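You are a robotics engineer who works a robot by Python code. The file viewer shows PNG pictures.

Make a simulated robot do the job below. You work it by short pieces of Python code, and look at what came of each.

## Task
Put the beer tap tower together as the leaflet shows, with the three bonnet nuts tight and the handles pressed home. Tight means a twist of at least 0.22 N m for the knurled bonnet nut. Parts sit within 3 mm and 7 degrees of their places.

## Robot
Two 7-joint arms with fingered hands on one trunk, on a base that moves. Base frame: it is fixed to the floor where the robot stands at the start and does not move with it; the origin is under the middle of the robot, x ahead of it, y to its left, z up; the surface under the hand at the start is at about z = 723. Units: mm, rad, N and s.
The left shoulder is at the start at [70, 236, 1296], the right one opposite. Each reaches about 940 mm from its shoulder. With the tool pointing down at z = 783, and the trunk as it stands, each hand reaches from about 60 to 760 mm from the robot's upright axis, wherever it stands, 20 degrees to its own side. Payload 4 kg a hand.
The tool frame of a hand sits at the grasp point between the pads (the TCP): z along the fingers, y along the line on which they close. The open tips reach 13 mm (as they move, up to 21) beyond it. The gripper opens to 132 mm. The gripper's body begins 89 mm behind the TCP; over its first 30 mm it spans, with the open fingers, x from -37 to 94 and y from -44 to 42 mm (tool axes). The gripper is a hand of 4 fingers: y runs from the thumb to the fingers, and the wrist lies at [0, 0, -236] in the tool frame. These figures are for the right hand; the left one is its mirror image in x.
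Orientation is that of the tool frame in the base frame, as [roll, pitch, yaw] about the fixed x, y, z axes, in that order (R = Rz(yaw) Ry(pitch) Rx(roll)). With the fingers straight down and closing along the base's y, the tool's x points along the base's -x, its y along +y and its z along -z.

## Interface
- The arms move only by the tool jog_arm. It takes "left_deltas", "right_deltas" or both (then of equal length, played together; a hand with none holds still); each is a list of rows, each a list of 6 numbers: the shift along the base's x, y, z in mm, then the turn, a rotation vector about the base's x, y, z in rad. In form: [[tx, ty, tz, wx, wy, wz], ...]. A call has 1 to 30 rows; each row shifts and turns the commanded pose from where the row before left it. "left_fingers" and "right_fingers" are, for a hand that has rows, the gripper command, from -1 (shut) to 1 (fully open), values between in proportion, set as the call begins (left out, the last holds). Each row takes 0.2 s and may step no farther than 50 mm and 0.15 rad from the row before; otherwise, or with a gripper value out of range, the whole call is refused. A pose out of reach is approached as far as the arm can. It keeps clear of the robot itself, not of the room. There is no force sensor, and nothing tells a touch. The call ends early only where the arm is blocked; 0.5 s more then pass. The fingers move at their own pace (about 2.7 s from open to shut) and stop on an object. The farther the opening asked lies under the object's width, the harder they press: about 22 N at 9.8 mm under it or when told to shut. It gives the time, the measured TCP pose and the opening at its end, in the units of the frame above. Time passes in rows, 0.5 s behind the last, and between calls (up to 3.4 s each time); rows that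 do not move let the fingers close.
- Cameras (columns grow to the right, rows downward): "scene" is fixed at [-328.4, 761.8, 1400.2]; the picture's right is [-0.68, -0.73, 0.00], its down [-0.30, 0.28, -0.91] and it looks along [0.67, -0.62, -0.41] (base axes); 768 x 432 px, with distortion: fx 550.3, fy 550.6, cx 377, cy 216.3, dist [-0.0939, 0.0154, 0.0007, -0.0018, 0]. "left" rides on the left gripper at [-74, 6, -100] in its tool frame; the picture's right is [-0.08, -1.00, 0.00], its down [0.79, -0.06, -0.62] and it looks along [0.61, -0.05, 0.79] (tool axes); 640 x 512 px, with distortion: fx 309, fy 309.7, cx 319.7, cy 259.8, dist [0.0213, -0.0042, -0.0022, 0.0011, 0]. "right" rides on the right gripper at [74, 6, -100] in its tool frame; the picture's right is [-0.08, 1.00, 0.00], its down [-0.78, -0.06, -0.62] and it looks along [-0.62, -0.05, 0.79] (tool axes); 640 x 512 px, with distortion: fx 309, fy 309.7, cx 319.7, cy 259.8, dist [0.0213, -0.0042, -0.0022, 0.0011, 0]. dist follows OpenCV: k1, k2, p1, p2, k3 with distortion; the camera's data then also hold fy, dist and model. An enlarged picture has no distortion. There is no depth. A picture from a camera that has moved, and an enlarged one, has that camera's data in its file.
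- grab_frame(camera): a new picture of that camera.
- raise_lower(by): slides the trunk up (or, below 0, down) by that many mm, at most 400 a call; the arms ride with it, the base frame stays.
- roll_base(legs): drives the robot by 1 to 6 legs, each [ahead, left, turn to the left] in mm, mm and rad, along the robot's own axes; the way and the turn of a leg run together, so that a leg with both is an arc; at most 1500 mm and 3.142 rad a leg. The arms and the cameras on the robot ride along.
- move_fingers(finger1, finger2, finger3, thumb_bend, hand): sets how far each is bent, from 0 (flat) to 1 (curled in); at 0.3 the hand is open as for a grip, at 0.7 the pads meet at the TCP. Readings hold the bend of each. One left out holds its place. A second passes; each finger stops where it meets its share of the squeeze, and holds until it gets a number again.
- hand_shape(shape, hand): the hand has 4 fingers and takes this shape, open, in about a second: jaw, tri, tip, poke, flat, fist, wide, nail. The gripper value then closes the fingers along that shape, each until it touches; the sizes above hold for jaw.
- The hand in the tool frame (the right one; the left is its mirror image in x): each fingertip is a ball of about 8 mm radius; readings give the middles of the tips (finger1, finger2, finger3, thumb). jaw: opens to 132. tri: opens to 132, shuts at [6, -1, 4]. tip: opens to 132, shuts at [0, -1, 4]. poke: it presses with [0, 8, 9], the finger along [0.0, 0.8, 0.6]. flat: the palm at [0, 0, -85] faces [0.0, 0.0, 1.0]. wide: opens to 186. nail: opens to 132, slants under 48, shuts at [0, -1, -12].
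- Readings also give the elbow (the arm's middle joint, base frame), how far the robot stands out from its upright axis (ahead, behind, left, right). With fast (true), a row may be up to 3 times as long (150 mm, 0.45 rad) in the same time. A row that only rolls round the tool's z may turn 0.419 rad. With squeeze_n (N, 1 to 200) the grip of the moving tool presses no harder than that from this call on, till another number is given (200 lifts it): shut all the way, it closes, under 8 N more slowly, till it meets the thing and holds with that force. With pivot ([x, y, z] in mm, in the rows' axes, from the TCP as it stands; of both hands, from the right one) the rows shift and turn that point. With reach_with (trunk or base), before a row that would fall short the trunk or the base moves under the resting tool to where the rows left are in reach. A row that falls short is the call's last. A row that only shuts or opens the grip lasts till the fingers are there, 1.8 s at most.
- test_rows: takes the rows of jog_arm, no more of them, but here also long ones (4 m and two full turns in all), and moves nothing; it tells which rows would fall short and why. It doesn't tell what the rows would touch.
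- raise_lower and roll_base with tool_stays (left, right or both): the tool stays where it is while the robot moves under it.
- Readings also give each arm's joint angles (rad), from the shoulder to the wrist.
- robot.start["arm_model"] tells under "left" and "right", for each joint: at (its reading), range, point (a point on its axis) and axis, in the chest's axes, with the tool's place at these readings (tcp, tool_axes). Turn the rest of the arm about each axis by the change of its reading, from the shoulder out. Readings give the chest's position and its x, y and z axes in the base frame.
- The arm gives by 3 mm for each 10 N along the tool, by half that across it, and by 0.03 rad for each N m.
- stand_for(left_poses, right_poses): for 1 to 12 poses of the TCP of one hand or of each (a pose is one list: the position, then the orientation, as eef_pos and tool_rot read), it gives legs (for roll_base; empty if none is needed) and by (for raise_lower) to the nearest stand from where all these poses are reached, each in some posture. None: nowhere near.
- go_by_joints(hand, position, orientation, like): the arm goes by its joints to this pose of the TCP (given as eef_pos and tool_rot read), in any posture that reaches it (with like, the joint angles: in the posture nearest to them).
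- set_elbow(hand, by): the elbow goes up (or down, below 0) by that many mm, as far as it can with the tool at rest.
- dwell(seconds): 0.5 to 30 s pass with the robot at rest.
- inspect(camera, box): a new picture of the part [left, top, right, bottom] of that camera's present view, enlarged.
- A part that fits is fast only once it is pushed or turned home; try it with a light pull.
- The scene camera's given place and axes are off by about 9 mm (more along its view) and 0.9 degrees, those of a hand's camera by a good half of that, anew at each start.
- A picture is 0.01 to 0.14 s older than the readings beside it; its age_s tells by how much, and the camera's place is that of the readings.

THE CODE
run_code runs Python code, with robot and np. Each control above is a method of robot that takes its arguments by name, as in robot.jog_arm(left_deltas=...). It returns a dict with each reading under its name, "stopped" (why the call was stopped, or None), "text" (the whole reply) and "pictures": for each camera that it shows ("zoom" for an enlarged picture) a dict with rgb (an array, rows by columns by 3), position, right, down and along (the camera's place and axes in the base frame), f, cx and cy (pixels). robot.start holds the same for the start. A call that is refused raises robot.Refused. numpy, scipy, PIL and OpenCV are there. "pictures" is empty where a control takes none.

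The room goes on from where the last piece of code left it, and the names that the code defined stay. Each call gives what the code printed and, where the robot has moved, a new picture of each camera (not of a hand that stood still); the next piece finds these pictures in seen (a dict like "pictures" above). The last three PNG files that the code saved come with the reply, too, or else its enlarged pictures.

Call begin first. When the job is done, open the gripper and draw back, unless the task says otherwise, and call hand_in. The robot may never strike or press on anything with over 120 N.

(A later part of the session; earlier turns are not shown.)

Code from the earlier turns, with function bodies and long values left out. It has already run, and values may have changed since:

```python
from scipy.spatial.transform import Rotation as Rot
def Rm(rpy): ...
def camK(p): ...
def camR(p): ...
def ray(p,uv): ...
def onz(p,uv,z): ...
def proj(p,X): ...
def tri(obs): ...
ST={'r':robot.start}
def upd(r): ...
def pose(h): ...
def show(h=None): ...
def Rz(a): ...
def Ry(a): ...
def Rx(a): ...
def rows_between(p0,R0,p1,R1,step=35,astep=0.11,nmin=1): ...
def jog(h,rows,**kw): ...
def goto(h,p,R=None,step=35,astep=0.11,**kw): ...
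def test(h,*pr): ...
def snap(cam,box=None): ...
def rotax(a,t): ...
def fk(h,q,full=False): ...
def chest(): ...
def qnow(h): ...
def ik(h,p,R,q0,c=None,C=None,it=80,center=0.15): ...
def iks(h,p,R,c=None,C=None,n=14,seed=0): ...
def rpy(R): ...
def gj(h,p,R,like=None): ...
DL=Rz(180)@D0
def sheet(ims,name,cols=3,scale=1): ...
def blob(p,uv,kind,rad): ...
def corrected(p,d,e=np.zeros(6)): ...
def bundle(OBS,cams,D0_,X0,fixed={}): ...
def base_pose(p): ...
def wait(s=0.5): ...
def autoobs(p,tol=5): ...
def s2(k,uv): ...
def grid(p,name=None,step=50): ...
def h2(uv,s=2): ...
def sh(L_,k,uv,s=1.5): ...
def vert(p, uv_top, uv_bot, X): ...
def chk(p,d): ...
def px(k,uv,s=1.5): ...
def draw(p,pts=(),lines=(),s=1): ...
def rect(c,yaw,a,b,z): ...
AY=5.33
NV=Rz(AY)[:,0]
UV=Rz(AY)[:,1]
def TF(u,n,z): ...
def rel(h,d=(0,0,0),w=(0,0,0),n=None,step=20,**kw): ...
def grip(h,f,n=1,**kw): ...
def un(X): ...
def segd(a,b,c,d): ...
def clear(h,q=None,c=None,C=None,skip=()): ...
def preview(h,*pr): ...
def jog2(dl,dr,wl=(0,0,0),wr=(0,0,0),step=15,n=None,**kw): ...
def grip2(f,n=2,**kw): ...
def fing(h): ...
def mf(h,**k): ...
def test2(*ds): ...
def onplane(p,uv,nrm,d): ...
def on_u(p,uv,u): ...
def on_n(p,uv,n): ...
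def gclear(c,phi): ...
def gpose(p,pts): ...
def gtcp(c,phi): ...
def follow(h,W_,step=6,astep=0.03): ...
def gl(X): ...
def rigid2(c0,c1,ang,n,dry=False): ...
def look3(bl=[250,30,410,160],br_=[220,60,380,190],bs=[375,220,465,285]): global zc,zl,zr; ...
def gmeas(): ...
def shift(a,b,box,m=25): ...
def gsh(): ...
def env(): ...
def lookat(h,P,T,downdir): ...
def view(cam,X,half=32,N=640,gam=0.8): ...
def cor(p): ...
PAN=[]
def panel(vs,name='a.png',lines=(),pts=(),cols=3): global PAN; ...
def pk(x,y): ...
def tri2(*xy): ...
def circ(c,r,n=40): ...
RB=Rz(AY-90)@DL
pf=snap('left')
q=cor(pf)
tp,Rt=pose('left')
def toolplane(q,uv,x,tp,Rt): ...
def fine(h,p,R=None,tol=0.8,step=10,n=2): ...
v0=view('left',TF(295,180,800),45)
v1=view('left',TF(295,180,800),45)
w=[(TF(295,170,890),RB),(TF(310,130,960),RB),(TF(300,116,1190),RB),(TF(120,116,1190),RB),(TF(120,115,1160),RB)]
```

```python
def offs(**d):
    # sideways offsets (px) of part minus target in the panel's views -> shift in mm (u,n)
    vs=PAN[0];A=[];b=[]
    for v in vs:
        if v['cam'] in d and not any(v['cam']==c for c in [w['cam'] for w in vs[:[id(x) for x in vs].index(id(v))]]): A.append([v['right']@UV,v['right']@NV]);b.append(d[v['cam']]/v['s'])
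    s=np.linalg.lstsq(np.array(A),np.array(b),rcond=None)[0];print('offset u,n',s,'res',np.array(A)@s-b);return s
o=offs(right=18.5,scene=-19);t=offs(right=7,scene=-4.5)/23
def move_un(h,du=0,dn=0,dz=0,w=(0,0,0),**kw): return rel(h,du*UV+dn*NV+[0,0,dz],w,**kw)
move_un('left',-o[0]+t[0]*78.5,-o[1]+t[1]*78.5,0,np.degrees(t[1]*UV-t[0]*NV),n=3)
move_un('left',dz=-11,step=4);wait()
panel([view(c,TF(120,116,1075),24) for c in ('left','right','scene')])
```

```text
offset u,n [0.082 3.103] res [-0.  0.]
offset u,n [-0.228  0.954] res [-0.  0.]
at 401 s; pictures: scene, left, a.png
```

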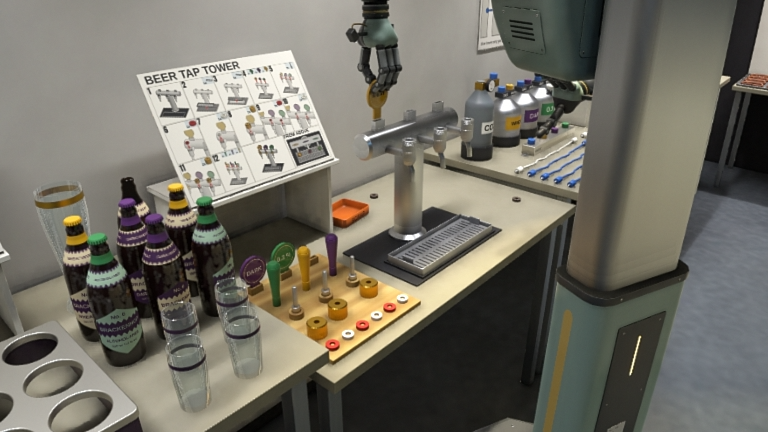

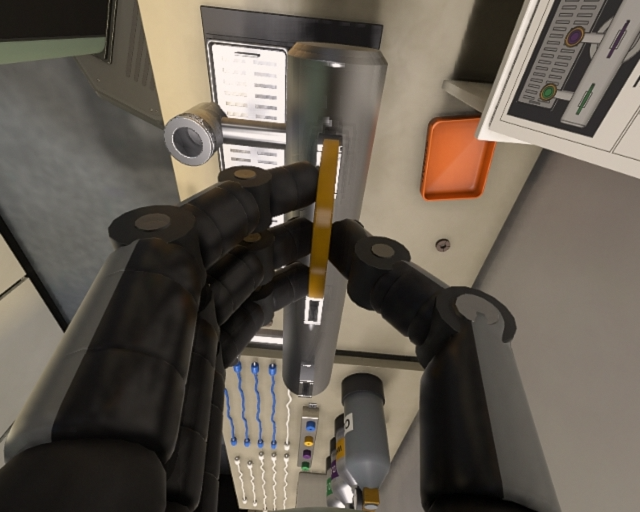

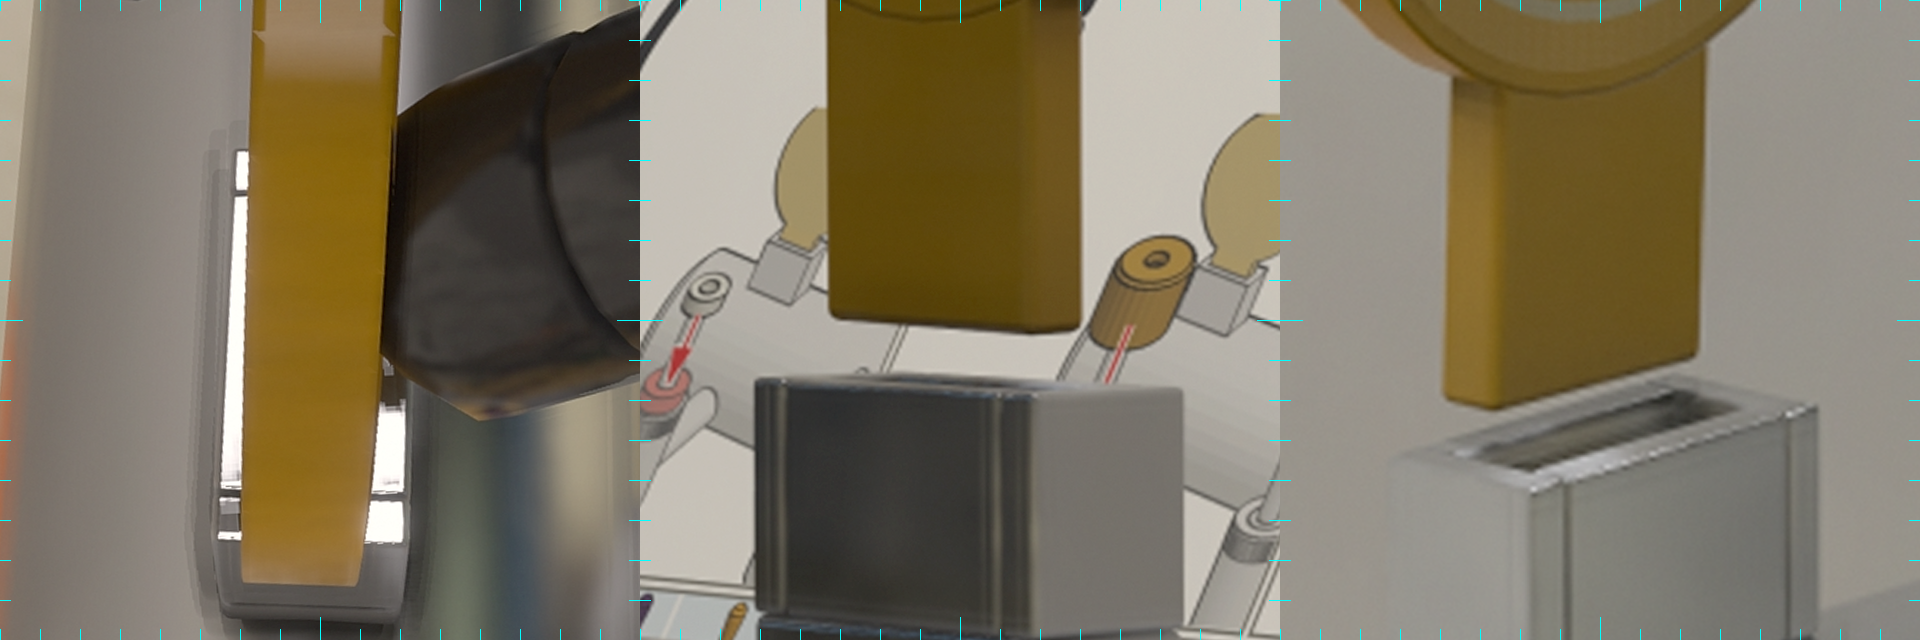

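```python
o=offs(right=-14,scene=-33);print(un(pose('left')[0]),ST['r']['left_tool_rot'])
move_un('left',-o[0],-o[1],-1.5,n=2);wait();print(un(pose('left')[0]),ST['r']['left_tool_rot'])
panel([view(c,TF(120,116,1075),24) for c in ('left','right','scene')])
```

```text
offset u,n [2.699 0.914] res [ 0. -0.]
[ 121.19   115.557 1150.   ] [3.098, 0.017, -1.476]
[ 119.129  113.959 1148.2  ] [3.098, 0.017, -1.476]
at 402 s; pictures: scene, a.png
```

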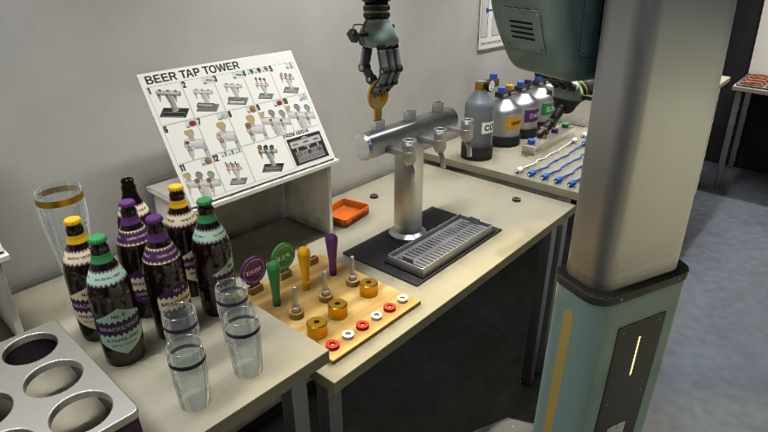

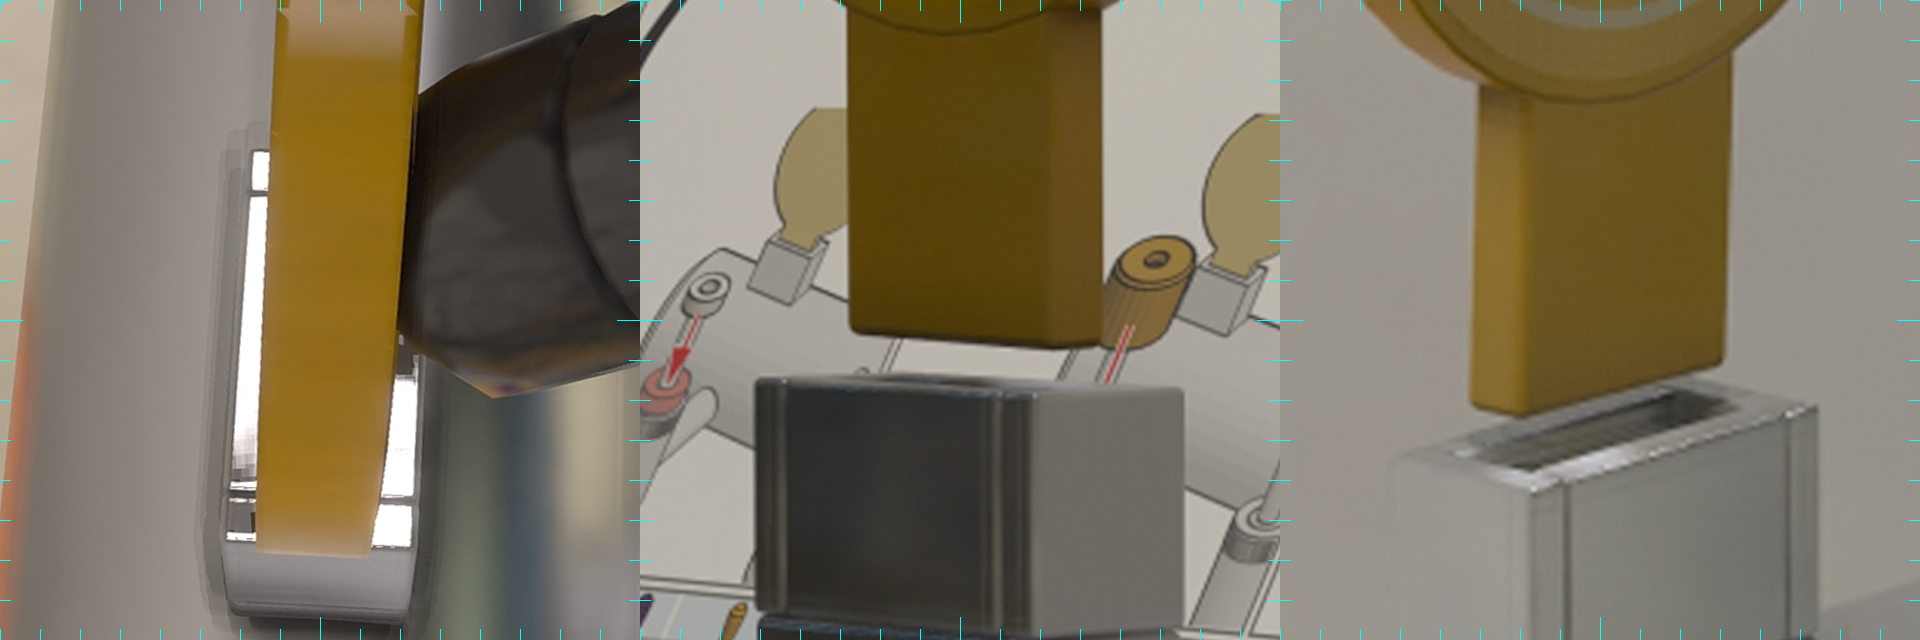

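```python
o=offs(right=7,scene=-6.5)
move_un('left',-o[0],-o[1],0,n=1);move_un('left',dz=-8,step=2);wait();print(un(pose('left')[0]))
vs=[view(c,TF(120,116,1075),24) for c in ('right','scene')]
panel(vs)
```

```text
offset u,n [-0.021  0.671] res [0. 0.]
[ 119.004  113.144 1140.   ]
at 404 s; pictures: scene, left, a.png
```

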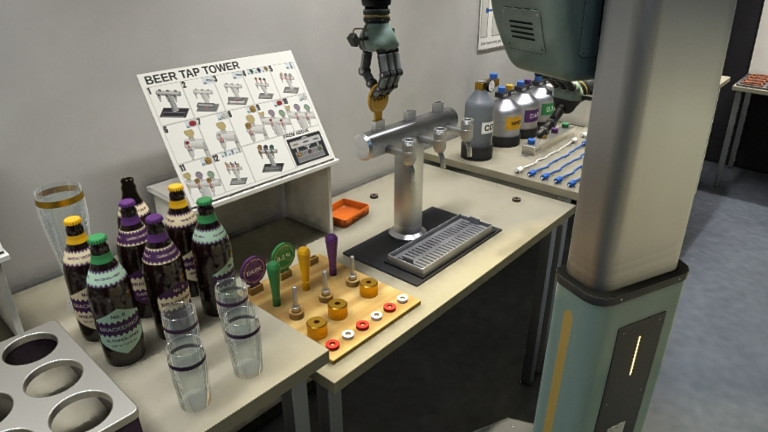

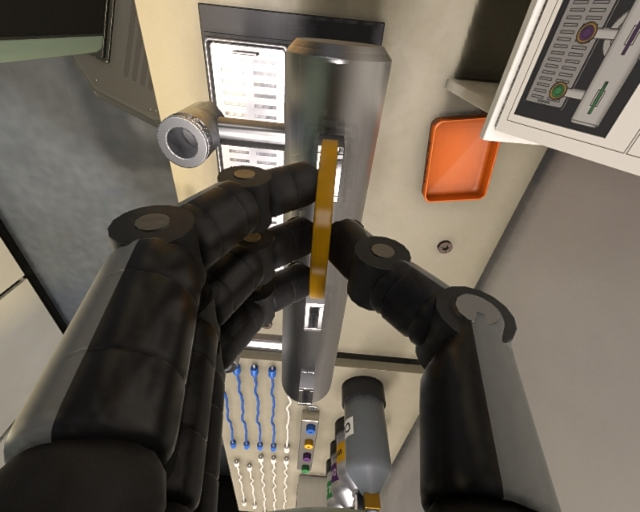

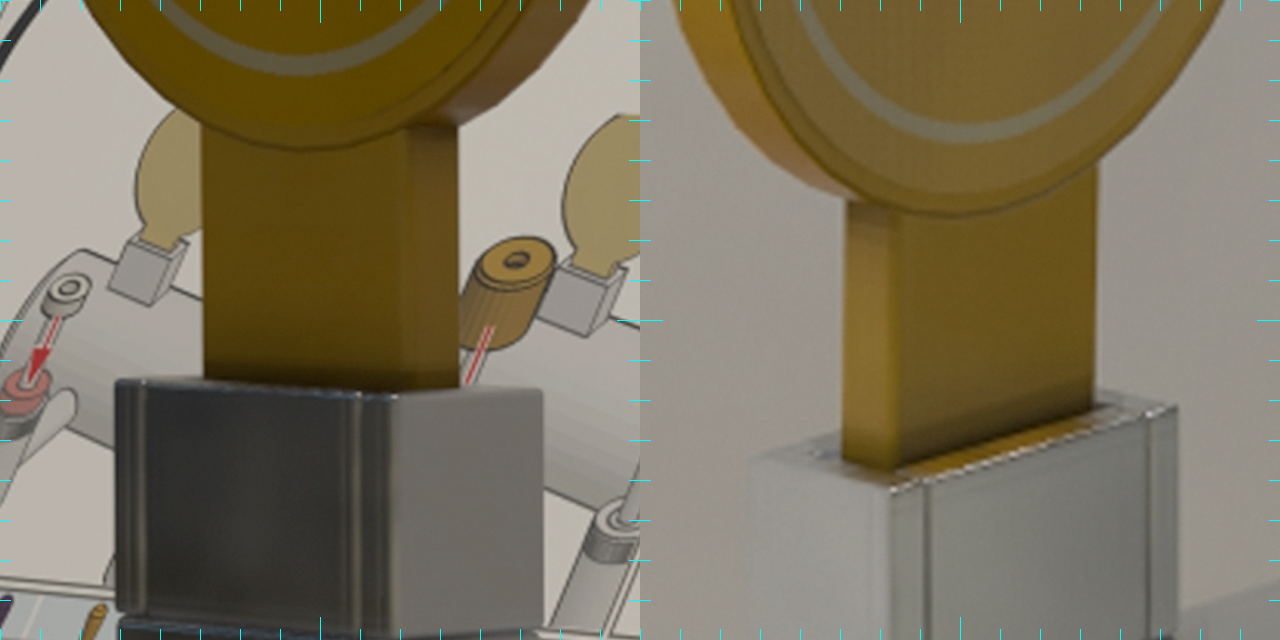

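```python
move_un('left',dz=-11.5,step=2);wait();print(un(pose('left')[0]));vs=[view('right',TF(120,116,1075),24)]
move_un('left',dz=-3,step=1.5);wait();print(un(pose('left')[0]));vs+=[view('right',TF(120,116,1075),24)]
grip('left',-0.85,2);grip('left',-0.6,2);vs+=[view('right',TF(120,116,1075),24)]
move_un('left',dz=45,step=10);wait()
panel(vs+[view(c,TF(120,116,1095),48) for c in ('left','right','scene')])
```

```text
[ 118.534  112.799 1129.3  ]
[ 120.324  114.07  1126.5  ]
left gap 8.1 bend [0.67, 0.67, 0.67, 0.68] tips [[-22.5, 11.1, 5.9], [0.5, 11.9, 6.9], [22.3, 12.8, 5.5], [0.3, -13.3, 4.0]] pos [585.1, -98.2, 1125.8]
left gap 25.7 bend [0.62, 0.62, 0.62, 0.63] tips [[-22.9, 20.8, 5.4], [0.3, 21.1, 5.0], [22.7, 20.9, 5.2], [-0.5, -23.1, 4.2]] pos [585.1, -98.2, 1125.9]
at 412 s; pictures: scene, left, a.png
```

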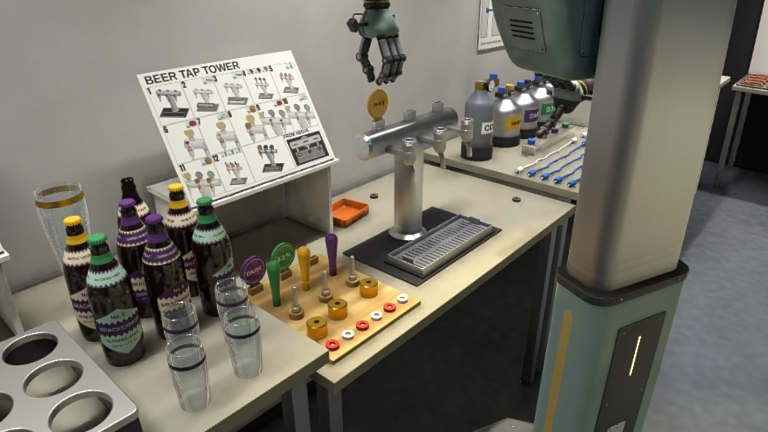

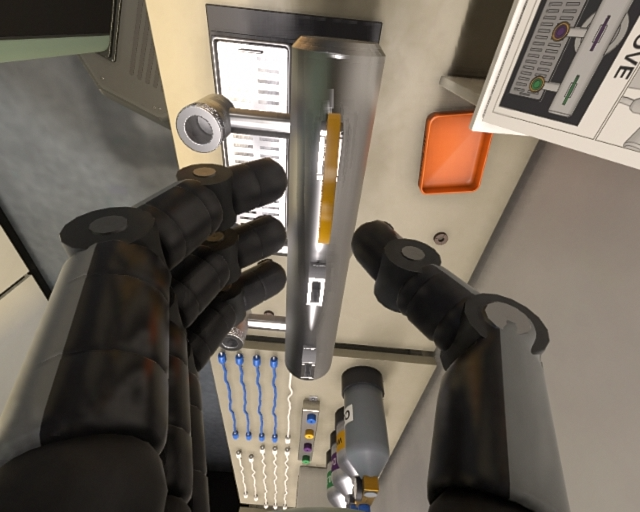

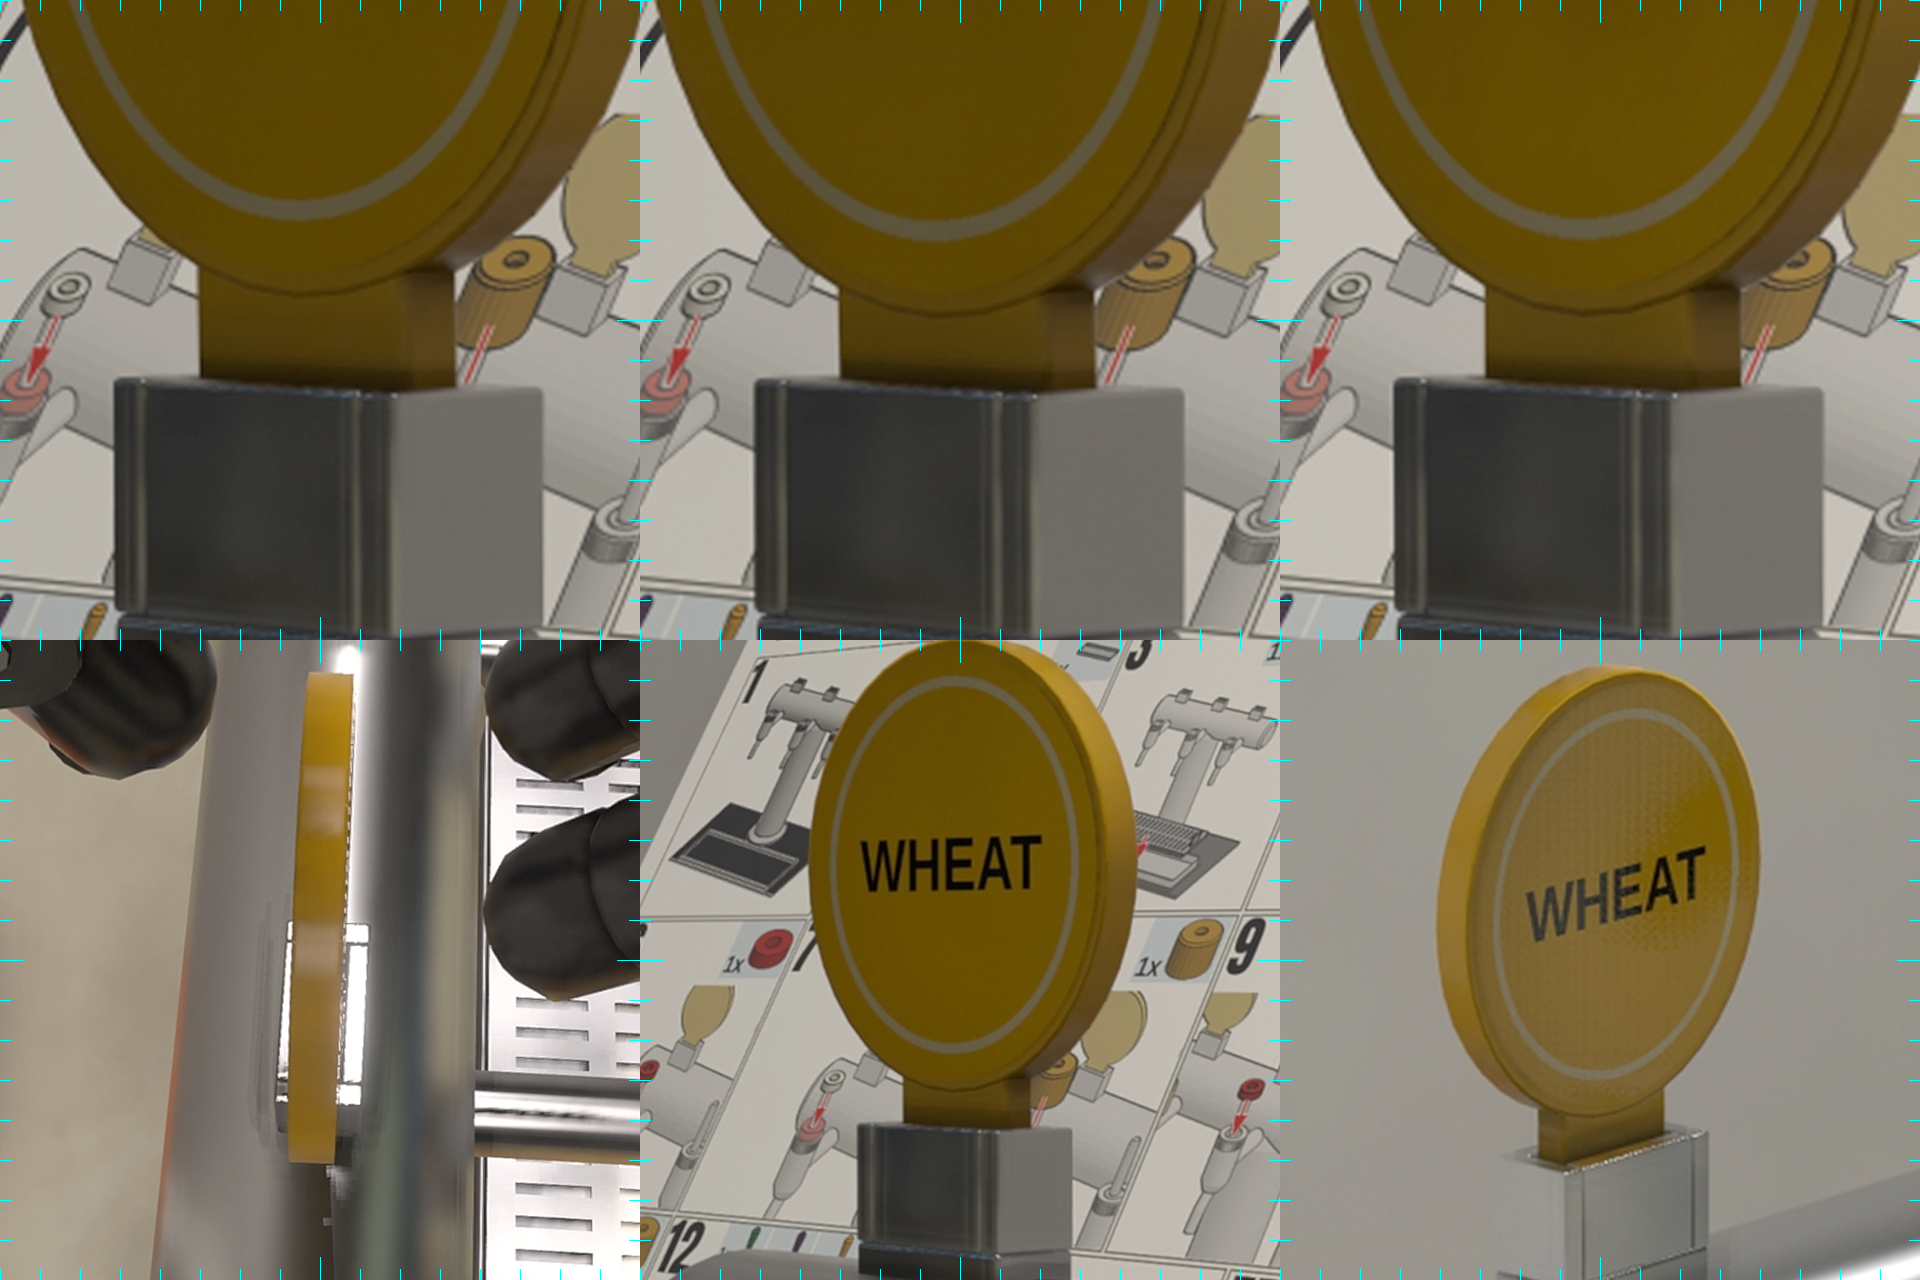

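```python
BTOP=1110;BR=33
RBp=Rz(AY)@Rx(8)@Rz(-90)@DL
w=[(TF(120,116,1200),RB),(TF(320,110,1190),RB),(TF(380,120,960),RBp),(TF(463,178,870),RBp),(TF(464.5,178.5,850),RBp)]
if preview('left',*w,(TF(465,178.8,809.5),RBp)):
    for a in w: goto('left',*a,step=30)
wait();print(clear('left'));show('left')
panel([view(c,TF(465,180,815),60) for c in ('left','right','scene')])
```

```text
left preview worst (22, 'palm', 'leaf') q [ 1.095  1.062 -1.965  1.305 -0.819 -0.136 -0.873] ok
left err [-0.951 -1.457  0.6  ] [-0.088  0.314  0.273]
left err [-1.299  2.366  1.7  ] [-0.272 -0.174 -0.357]
left err [ 0.118  0.596 -1.8  ] [-0.027 -0.093 -0.198]
left err [-0.221 -2.633 -0.9  ] [0.179 0.165 0.18 ]
left err [ 1.02   2.727 -0.3  ] [0.178 0.165 0.237]
[(26, 'palm', 'leaf'), (27, 'cam', 'bottle192')]
left pos [618.9, 255.1, 849.6] rot [3.139, 0.143, -1.474] gap 25.7 q [1.309, 1.131, -2.133, 1.452, -0.866, -0.127, -0.805] elb [457.2, 316.8, 1365.7]
t 423.0 chest [74.2, -123.0, 1426.9]
at 423 s; pictures: scene, left, a.png
```

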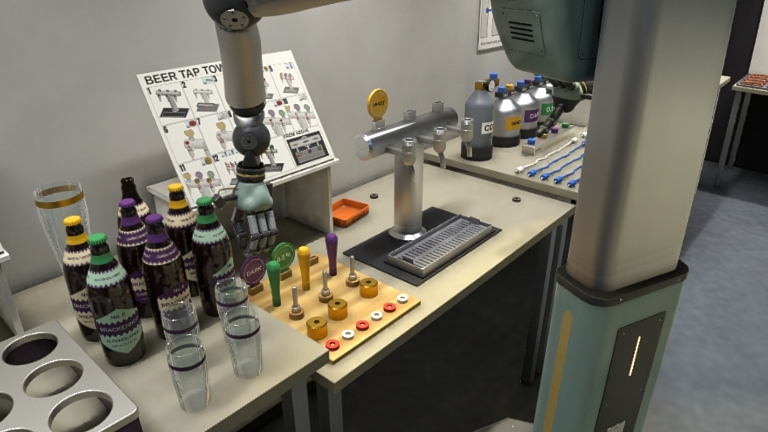

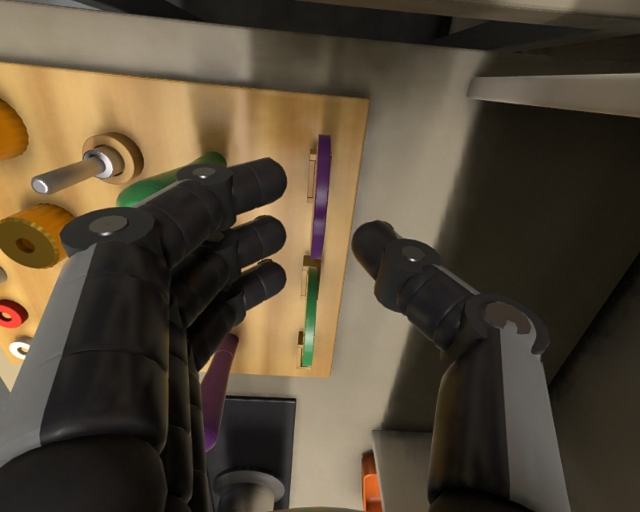

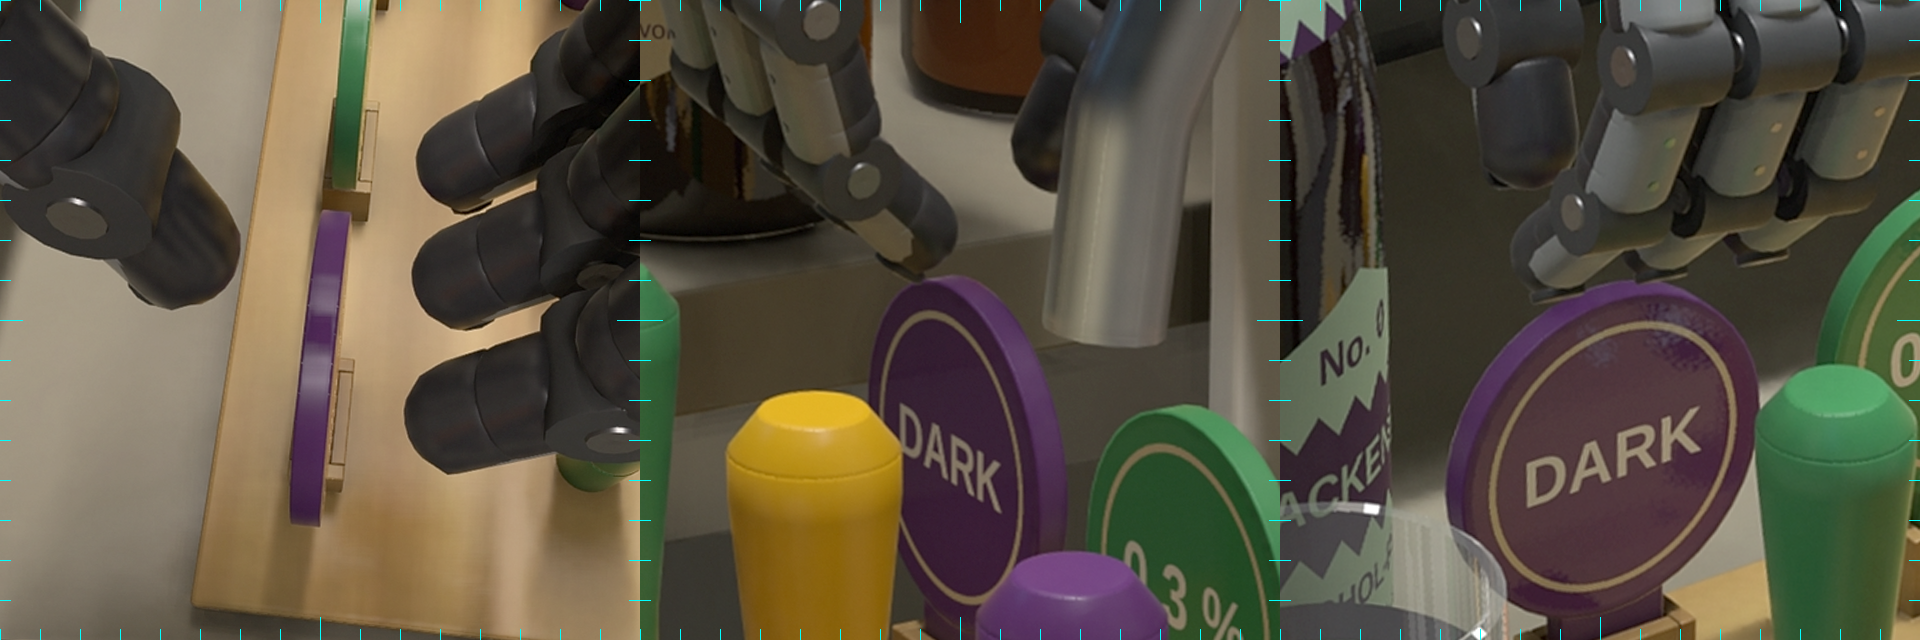

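```python
fine('left',TF(464.5,178.5,809.5),RBp)
grip('left',-0.82,2,squeeze_n=12);grip('left',-1,4,squeeze_n=12)
rel('left',(0,0,30),step=5);wait();fing('left');v0=view('left',TF(465,180,830),45)
RBq=Rot.from_rotvec(np.radians(2.4)*UV).as_matrix()@RBp
w=[(TF(450,172,890),RBp),(TF(380,120,970),RBp),(TF(320,110,1250),RBq),(TF(0,114,1250),RBq),(TF(0,114,1155),RBq)]
if -1<ST['r']['left_finger_gap']<6 and preview('left',*w):
    for a in w: goto('left',*a,step=25)
wait();fing('left');show('left')
panel([v0]+[view(c,TF(0,116,1080),32) for c in ('right','scene')])
```

```text
left err [ 1.12  -0.873  3.   ] [-0.126 -0.273 -0.336]
left at [465.269 178.09  809.2  ]
left gap 12.0 bend [0.66, 0.66, 0.66, 0.67] tips [[-23.4, 13.9, 5.1], [1.0, 14.5, 5.2], [22.9, 13.0, 6.0], [0.2, -15.0, 3.8]] pos [617.2, 253.2, 809.2]
left gap 1.1 bend [0.7, 0.7, 0.7, 0.69] tips [[-23.6, 8.1, 4.8], [0.6, 7.9, 5.0], [22.9, 8.0, 5.6], [0.2, -11.5, 3.8]] pos [617.0, 253.2, 809.2]
left jaw gap 1.2 bend [0.7, 0.7, 0.7, 0.69] tips [[-23.6, 8.1, 4.8], [0.6, 7.9, 5.0], [22.7, 7.2, 5.1], [0.2, -11.5, 3.8]]
left preview worst (29, 'palm', 'leaf') q [ 2.09   0.102 -2.248  1.574 -1.097  0.59   0.217] ok
left err [ 2.745 -0.332 -0.5  ] [0.132 0.046 0.106]
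left err [-0.482  3.496  1.8  ] [ 0.139 -0.021  0.097]
left err [-1.599 -0.834 -2.   ] [-0.187 -0.171  0.016]
left err [ 0.593 -1.79   1.2  ] [-0.278  0.221 -0.273]
left err [1.793 1.81  0.   ] [ 0.099 -0.145  0.13 ]
left jaw gap 1.3 bend [0.71, 0.7, 0.7, 0.69] tips [[-22.6, 6.9, 5.2], [0.6, 7.9, 5.0], [23.0, 7.2, 4.9], [0.2, -11.5, 3.8]]
left pos [598.1, -214.1, 1155.2] rot [3.102, 0.138, -1.48] gap 1.3 q [2.054, 0.145, -2.182, 1.58, -1.176, 0.539, 0.185] elb [516.7, 5.9, 1575.8]
t 442.0 chest [73.9, -125.4, 1427.7]
at 442 s; pictures: scene, left, a.png
```

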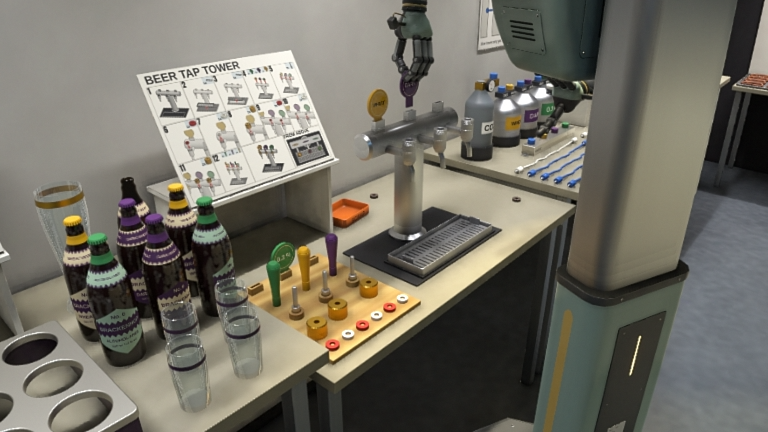

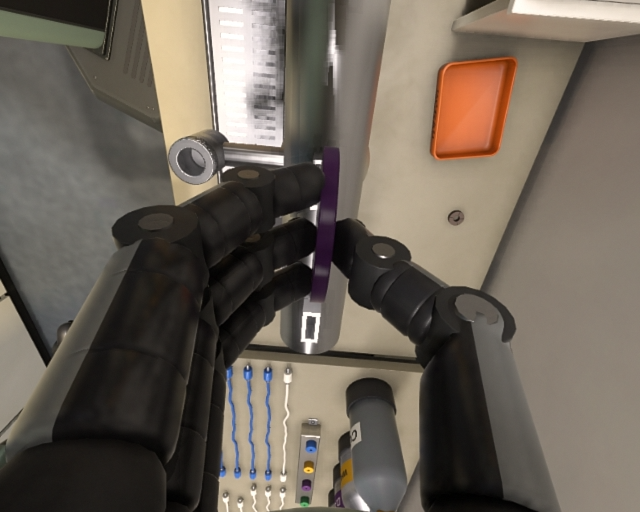

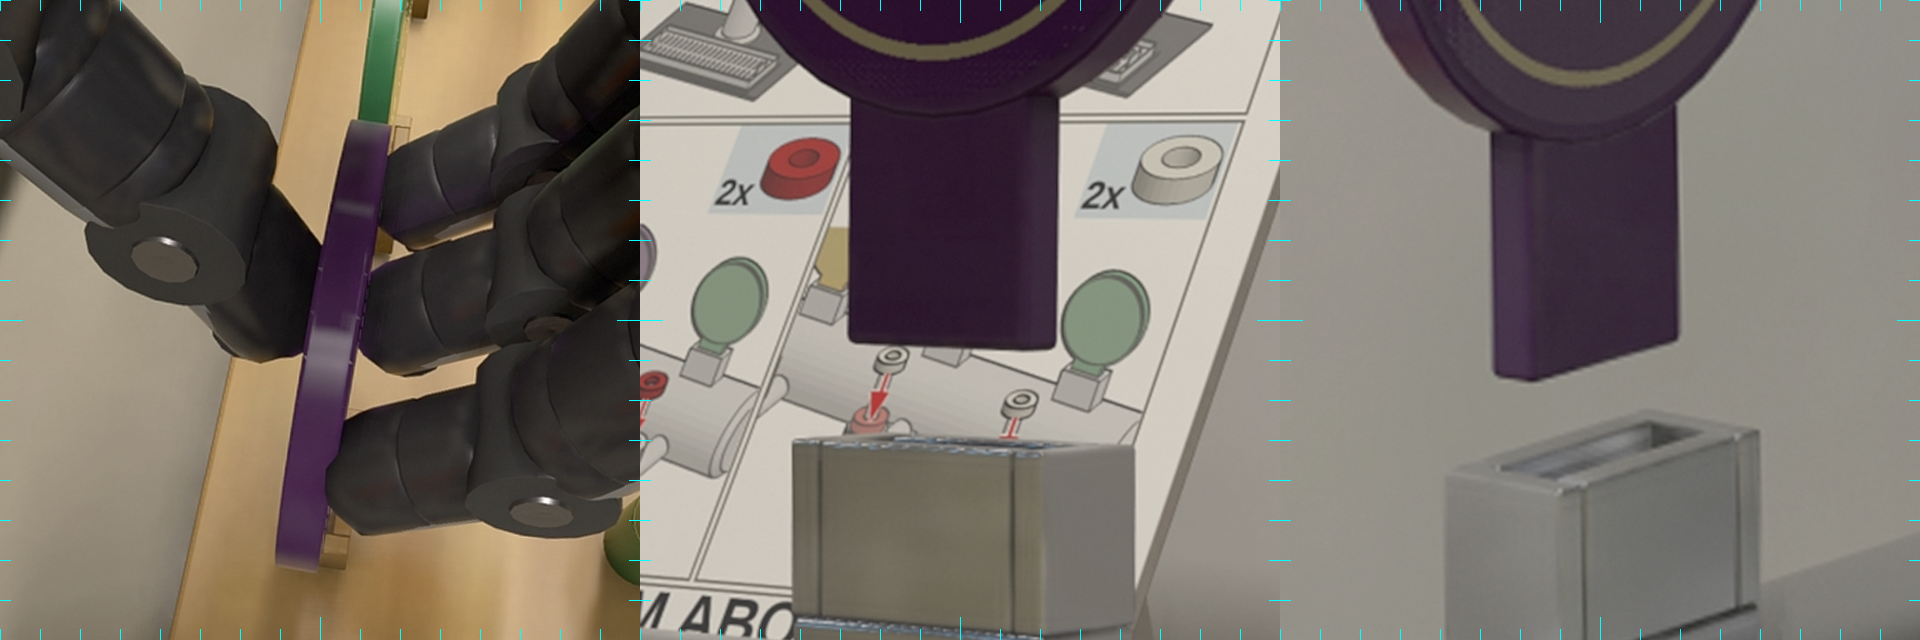

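```python
o=offs(right=-11.5,scene=-17)
move_un('left',-o[0],-o[1],-7.5,n=3);wait();print(un(pose('left')[0]))
panel([view(c,TF(0,116,1072),24) for c in ('left','right','scene')])
```

```text
offset u,n [1.992 0.595] res [0. 0.]
[  -0.443  114.554 1148.4  ]
at 443 s; pictures: scene, left, a.png
```

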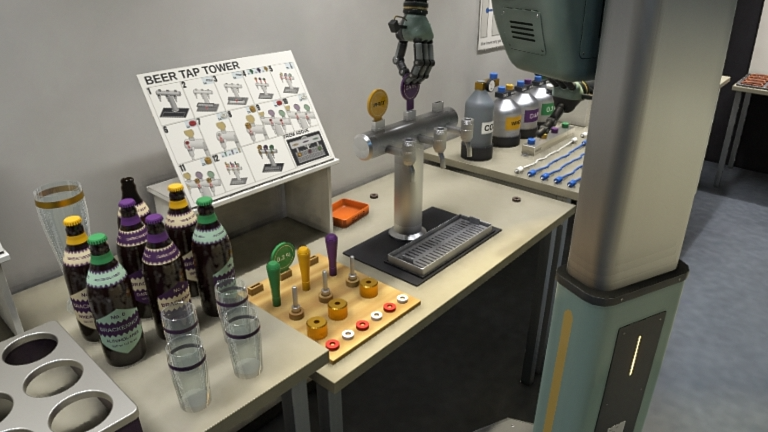

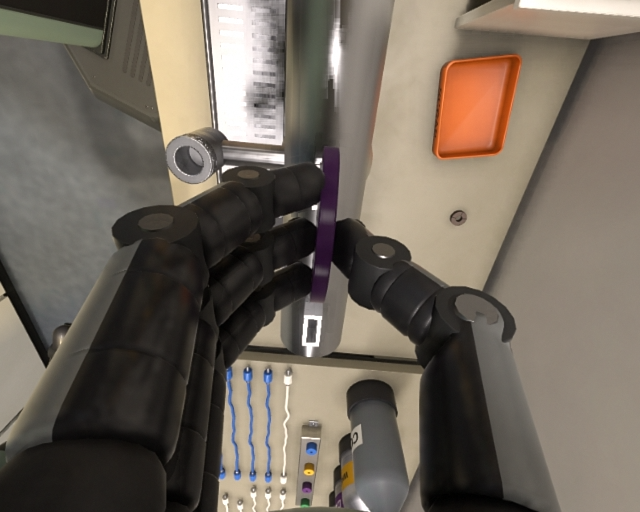

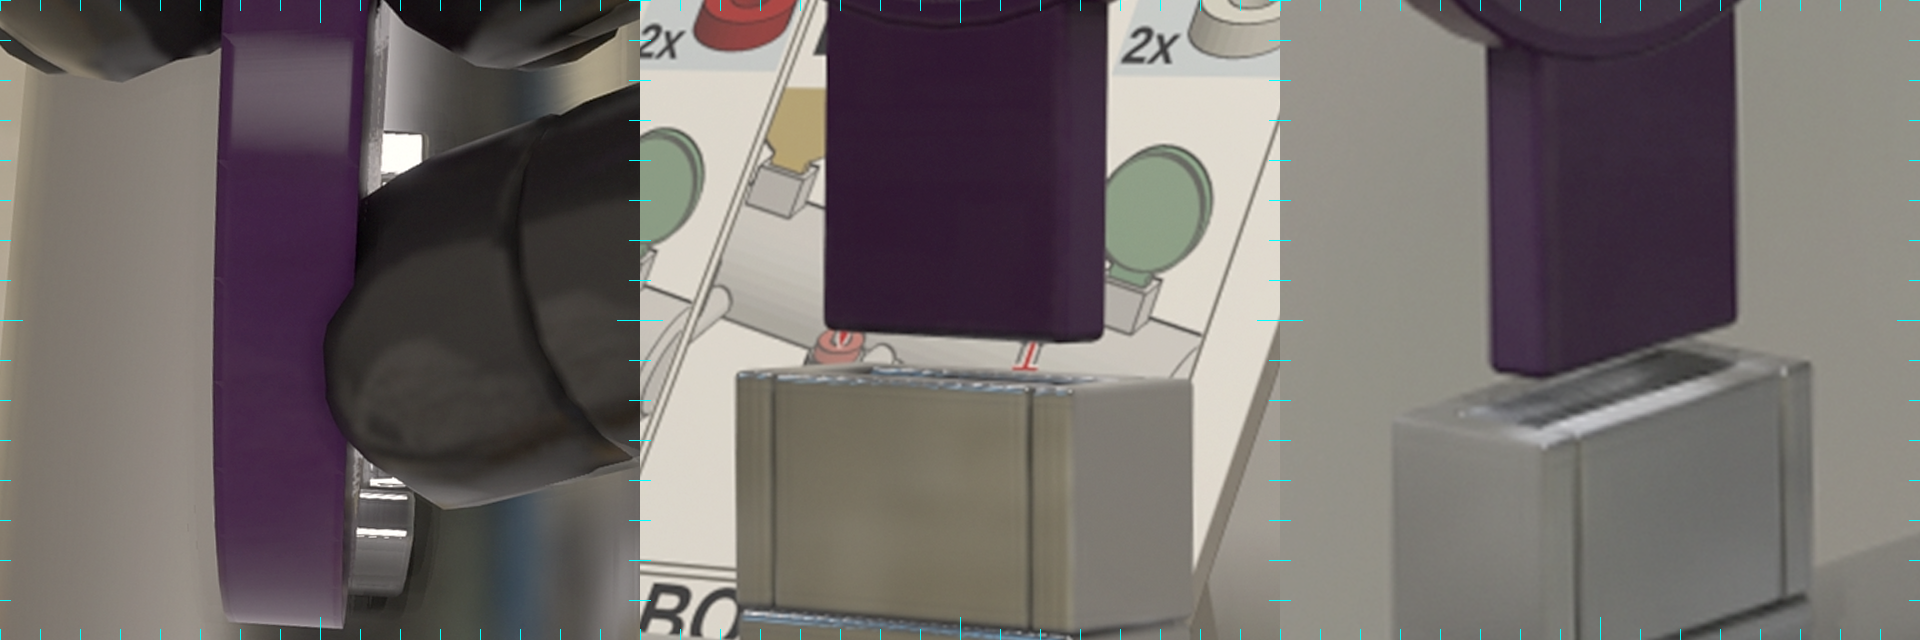

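```python
o=offs(right=-0.5,scene=11)
move_un('left',-o[0],-o[1],0,n=1);move_un('left',dz=-8,step=2);wait();print(un(pose('left')[0]));vs=[view('right',TF(0,116,1072),24)]
panel(vs+[view('scene',TF(0,116,1072),24)])
```

```text
offset u,n [-0.499 -0.657] res [ 0. -0.]
[   0.008  115.098 1141.7  ]
at 446 s; pictures: scene, left, a.png
```

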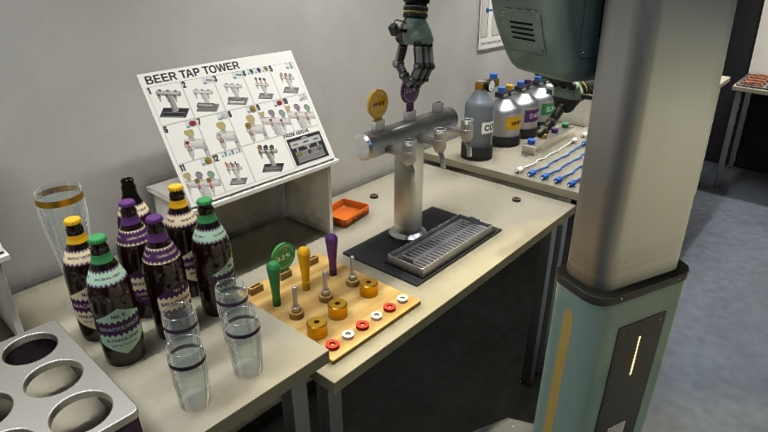

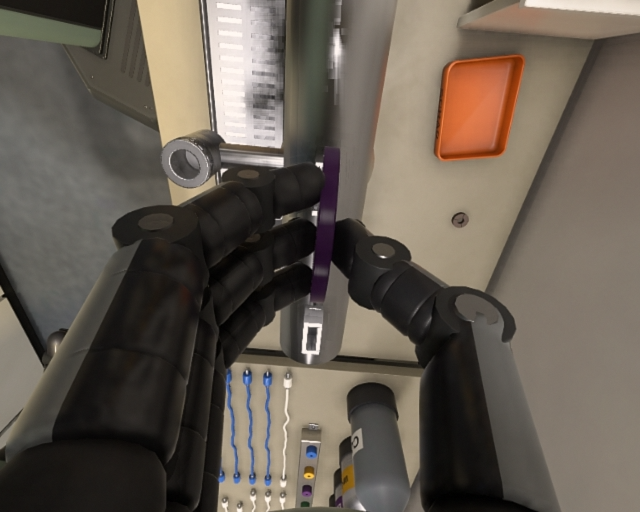

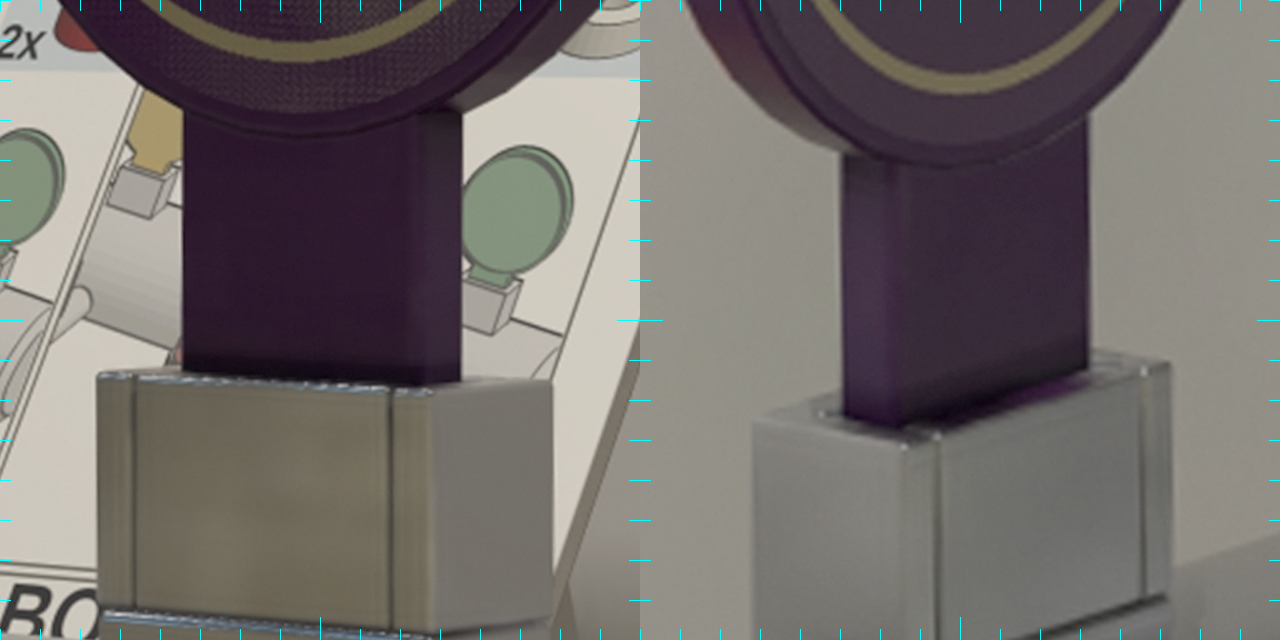

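```python
move_un('left',dz=-12,step=2);move_un('left',dz=-2.7,step=1.5);wait();print(un(pose('left')[0]))
grip('left',-0.85,2);grip('left',-0.6,2)
move_un('left',dz=45,step=10);wait();va=view('right',TF(0,116,1090),48)
w=[(TF(0,114,1215),RB),(TF(320,110,1200),RB),(TF(360,120,960),RB),(TF(380,178,870),RB),(TF(380,178.5,845),RB)]
if preview('left',*w):
    for a in w: goto('left',*a,step=30)
    wait();vb=view('left',TF(380,180,815),60)
    fine('left',TF(379.7,178.5,809),RB)
    grip('left',-0.82,2,squeeze_n=12);grip('left',-1,4,squeeze_n=12)
    rel('left',(0,0,30),step=5);wait();fing('left');vc=view('left',TF(380,180,830),45)
    RBq=Rot.from_rotvec(np.radians(2.4)*UV).as_matrix()@RB
    w=[(TF(380,172,890),RB),(TF(360,120,970),RB),(TF(320,110,1250),RBq),(TF(-120,114,1250),RBq),(TF(-120,114,1154),RBq)]
    if preview('left',*w):
        for a in w: goto('left',*a,step=25)
wait();fing('left');show('left')
panel([va,vb,vc]+[view(c,TF(-120,116,1078),32) for c in ('left','right','scene')])
```

```text
[  -0.156  115.786 1126.9  ]
left gap 9.7 bend [0.68, 0.67, 0.67, 0.67] tips [[-22.5, 12.0, 5.3], [-0.1, 12.7, 5.1], [22.9, 12.9, 5.3], [-0.4, -15.3, 4.7]] pos [598.1, -214.7, 1126.2]
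left gap 26.0 bend [0.62, 0.62, 0.62, 0.62] tips [[-22.9, 20.8, 4.8], [0.2, 21.0, 4.6], [23.5, 20.7, 4.7], [0.7, -22.9, 4.3]] pos [598.1, -214.7, 1126.2]
left preview worst (25, 'palm', 'leaf') q [ 1.21   1.075 -1.976  1.475 -0.834 -0.104 -0.764] ok
left err [ 1.193 -0.59   0.9  ] [-0.054 -0.039  0.044]
left err [-0.699  1.666 -1.2  ] [-0.06   0.028  0.044]
left err [-2.24 -2.39  1.4 ] [-0.06   0.028  0.044]
left err [ 2.069  1.008 -0.2  ] [ 0.339  0.066 -0.07 ]
left err [-0.429 -0.038 -0.7  ] [-0.043 -0.153 -0.013]
left err [ 0.343 -1.339  0.8  ] [-0.304  0.179 -0.186]
left at [379.296 178.104 808.8  ]
left gap 11.3 bend [0.67, 0.67, 0.67, 0.67] tips [[-22.6, 14.3, 5.0], [-0.9, 15.1, 4.8], [23.2, 14.1, 5.2], [-0.6, -14.9, 4.3]] pos [625.1, 167.6, 808.8]
left gap 2.8 bend [0.69, 0.69, 0.7, 0.69] tips [[-23.4, 8.9, 4.8], [0.3, 9.4, 4.8], [22.8, 8.4, 5.5], [0.0, -9.7, 2.8]] pos [625.0, 167.6, 808.7]
left jaw gap 2.1 bend [0.69, 0.69, 0.69, 0.7] tips [[-23.4, 8.9, 4.8], [0.3, 9.4, 4.8], [22.8, 8.4, 5.5], [0.0, -9.7, 2.8]]
left preview worst (27, 'palm', 'leaf') q [ 1.982 -0.095 -2.195  1.239 -1.049  0.636  0.205] ok
left err [ 0.843 -0.734  0.1  ] [ 0.014 -0.148 -0.185]
left err [ 1.26 -0.49  1.3 ] [ 0.123 -0.08   0.273]
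left err [-0.799 -3.034 -1.6  ] [0.219 0.119 0.388]
left err [-2.154  1.891 -1.4  ] [-0.175  0.025 -0.185]
left err [-1.254  3.491  1.   ] [-0.061  0.035 -0.185]
left jaw gap 2.1 bend [0.69, 0.7, 0.7, 0.7] tips [[-23.4, 8.9, 4.8], [0.3, 9.4, 4.8], [22.8, 8.4, 5.5], [0.0, -9.7, 2.8]]
left pos [606.6, -332.3, 1155.0] rot [3.099, -0.003, -1.481] gap 2.1 q [1.99, -0.065, -2.162, 1.279, -1.07, 0.609, 0.204] elb [500.8, -65.0, 1551.3]
t 484.2 chest [74.2, -125.4, 1428.3]
at 484 s; pictures: scene, left, a.png
```

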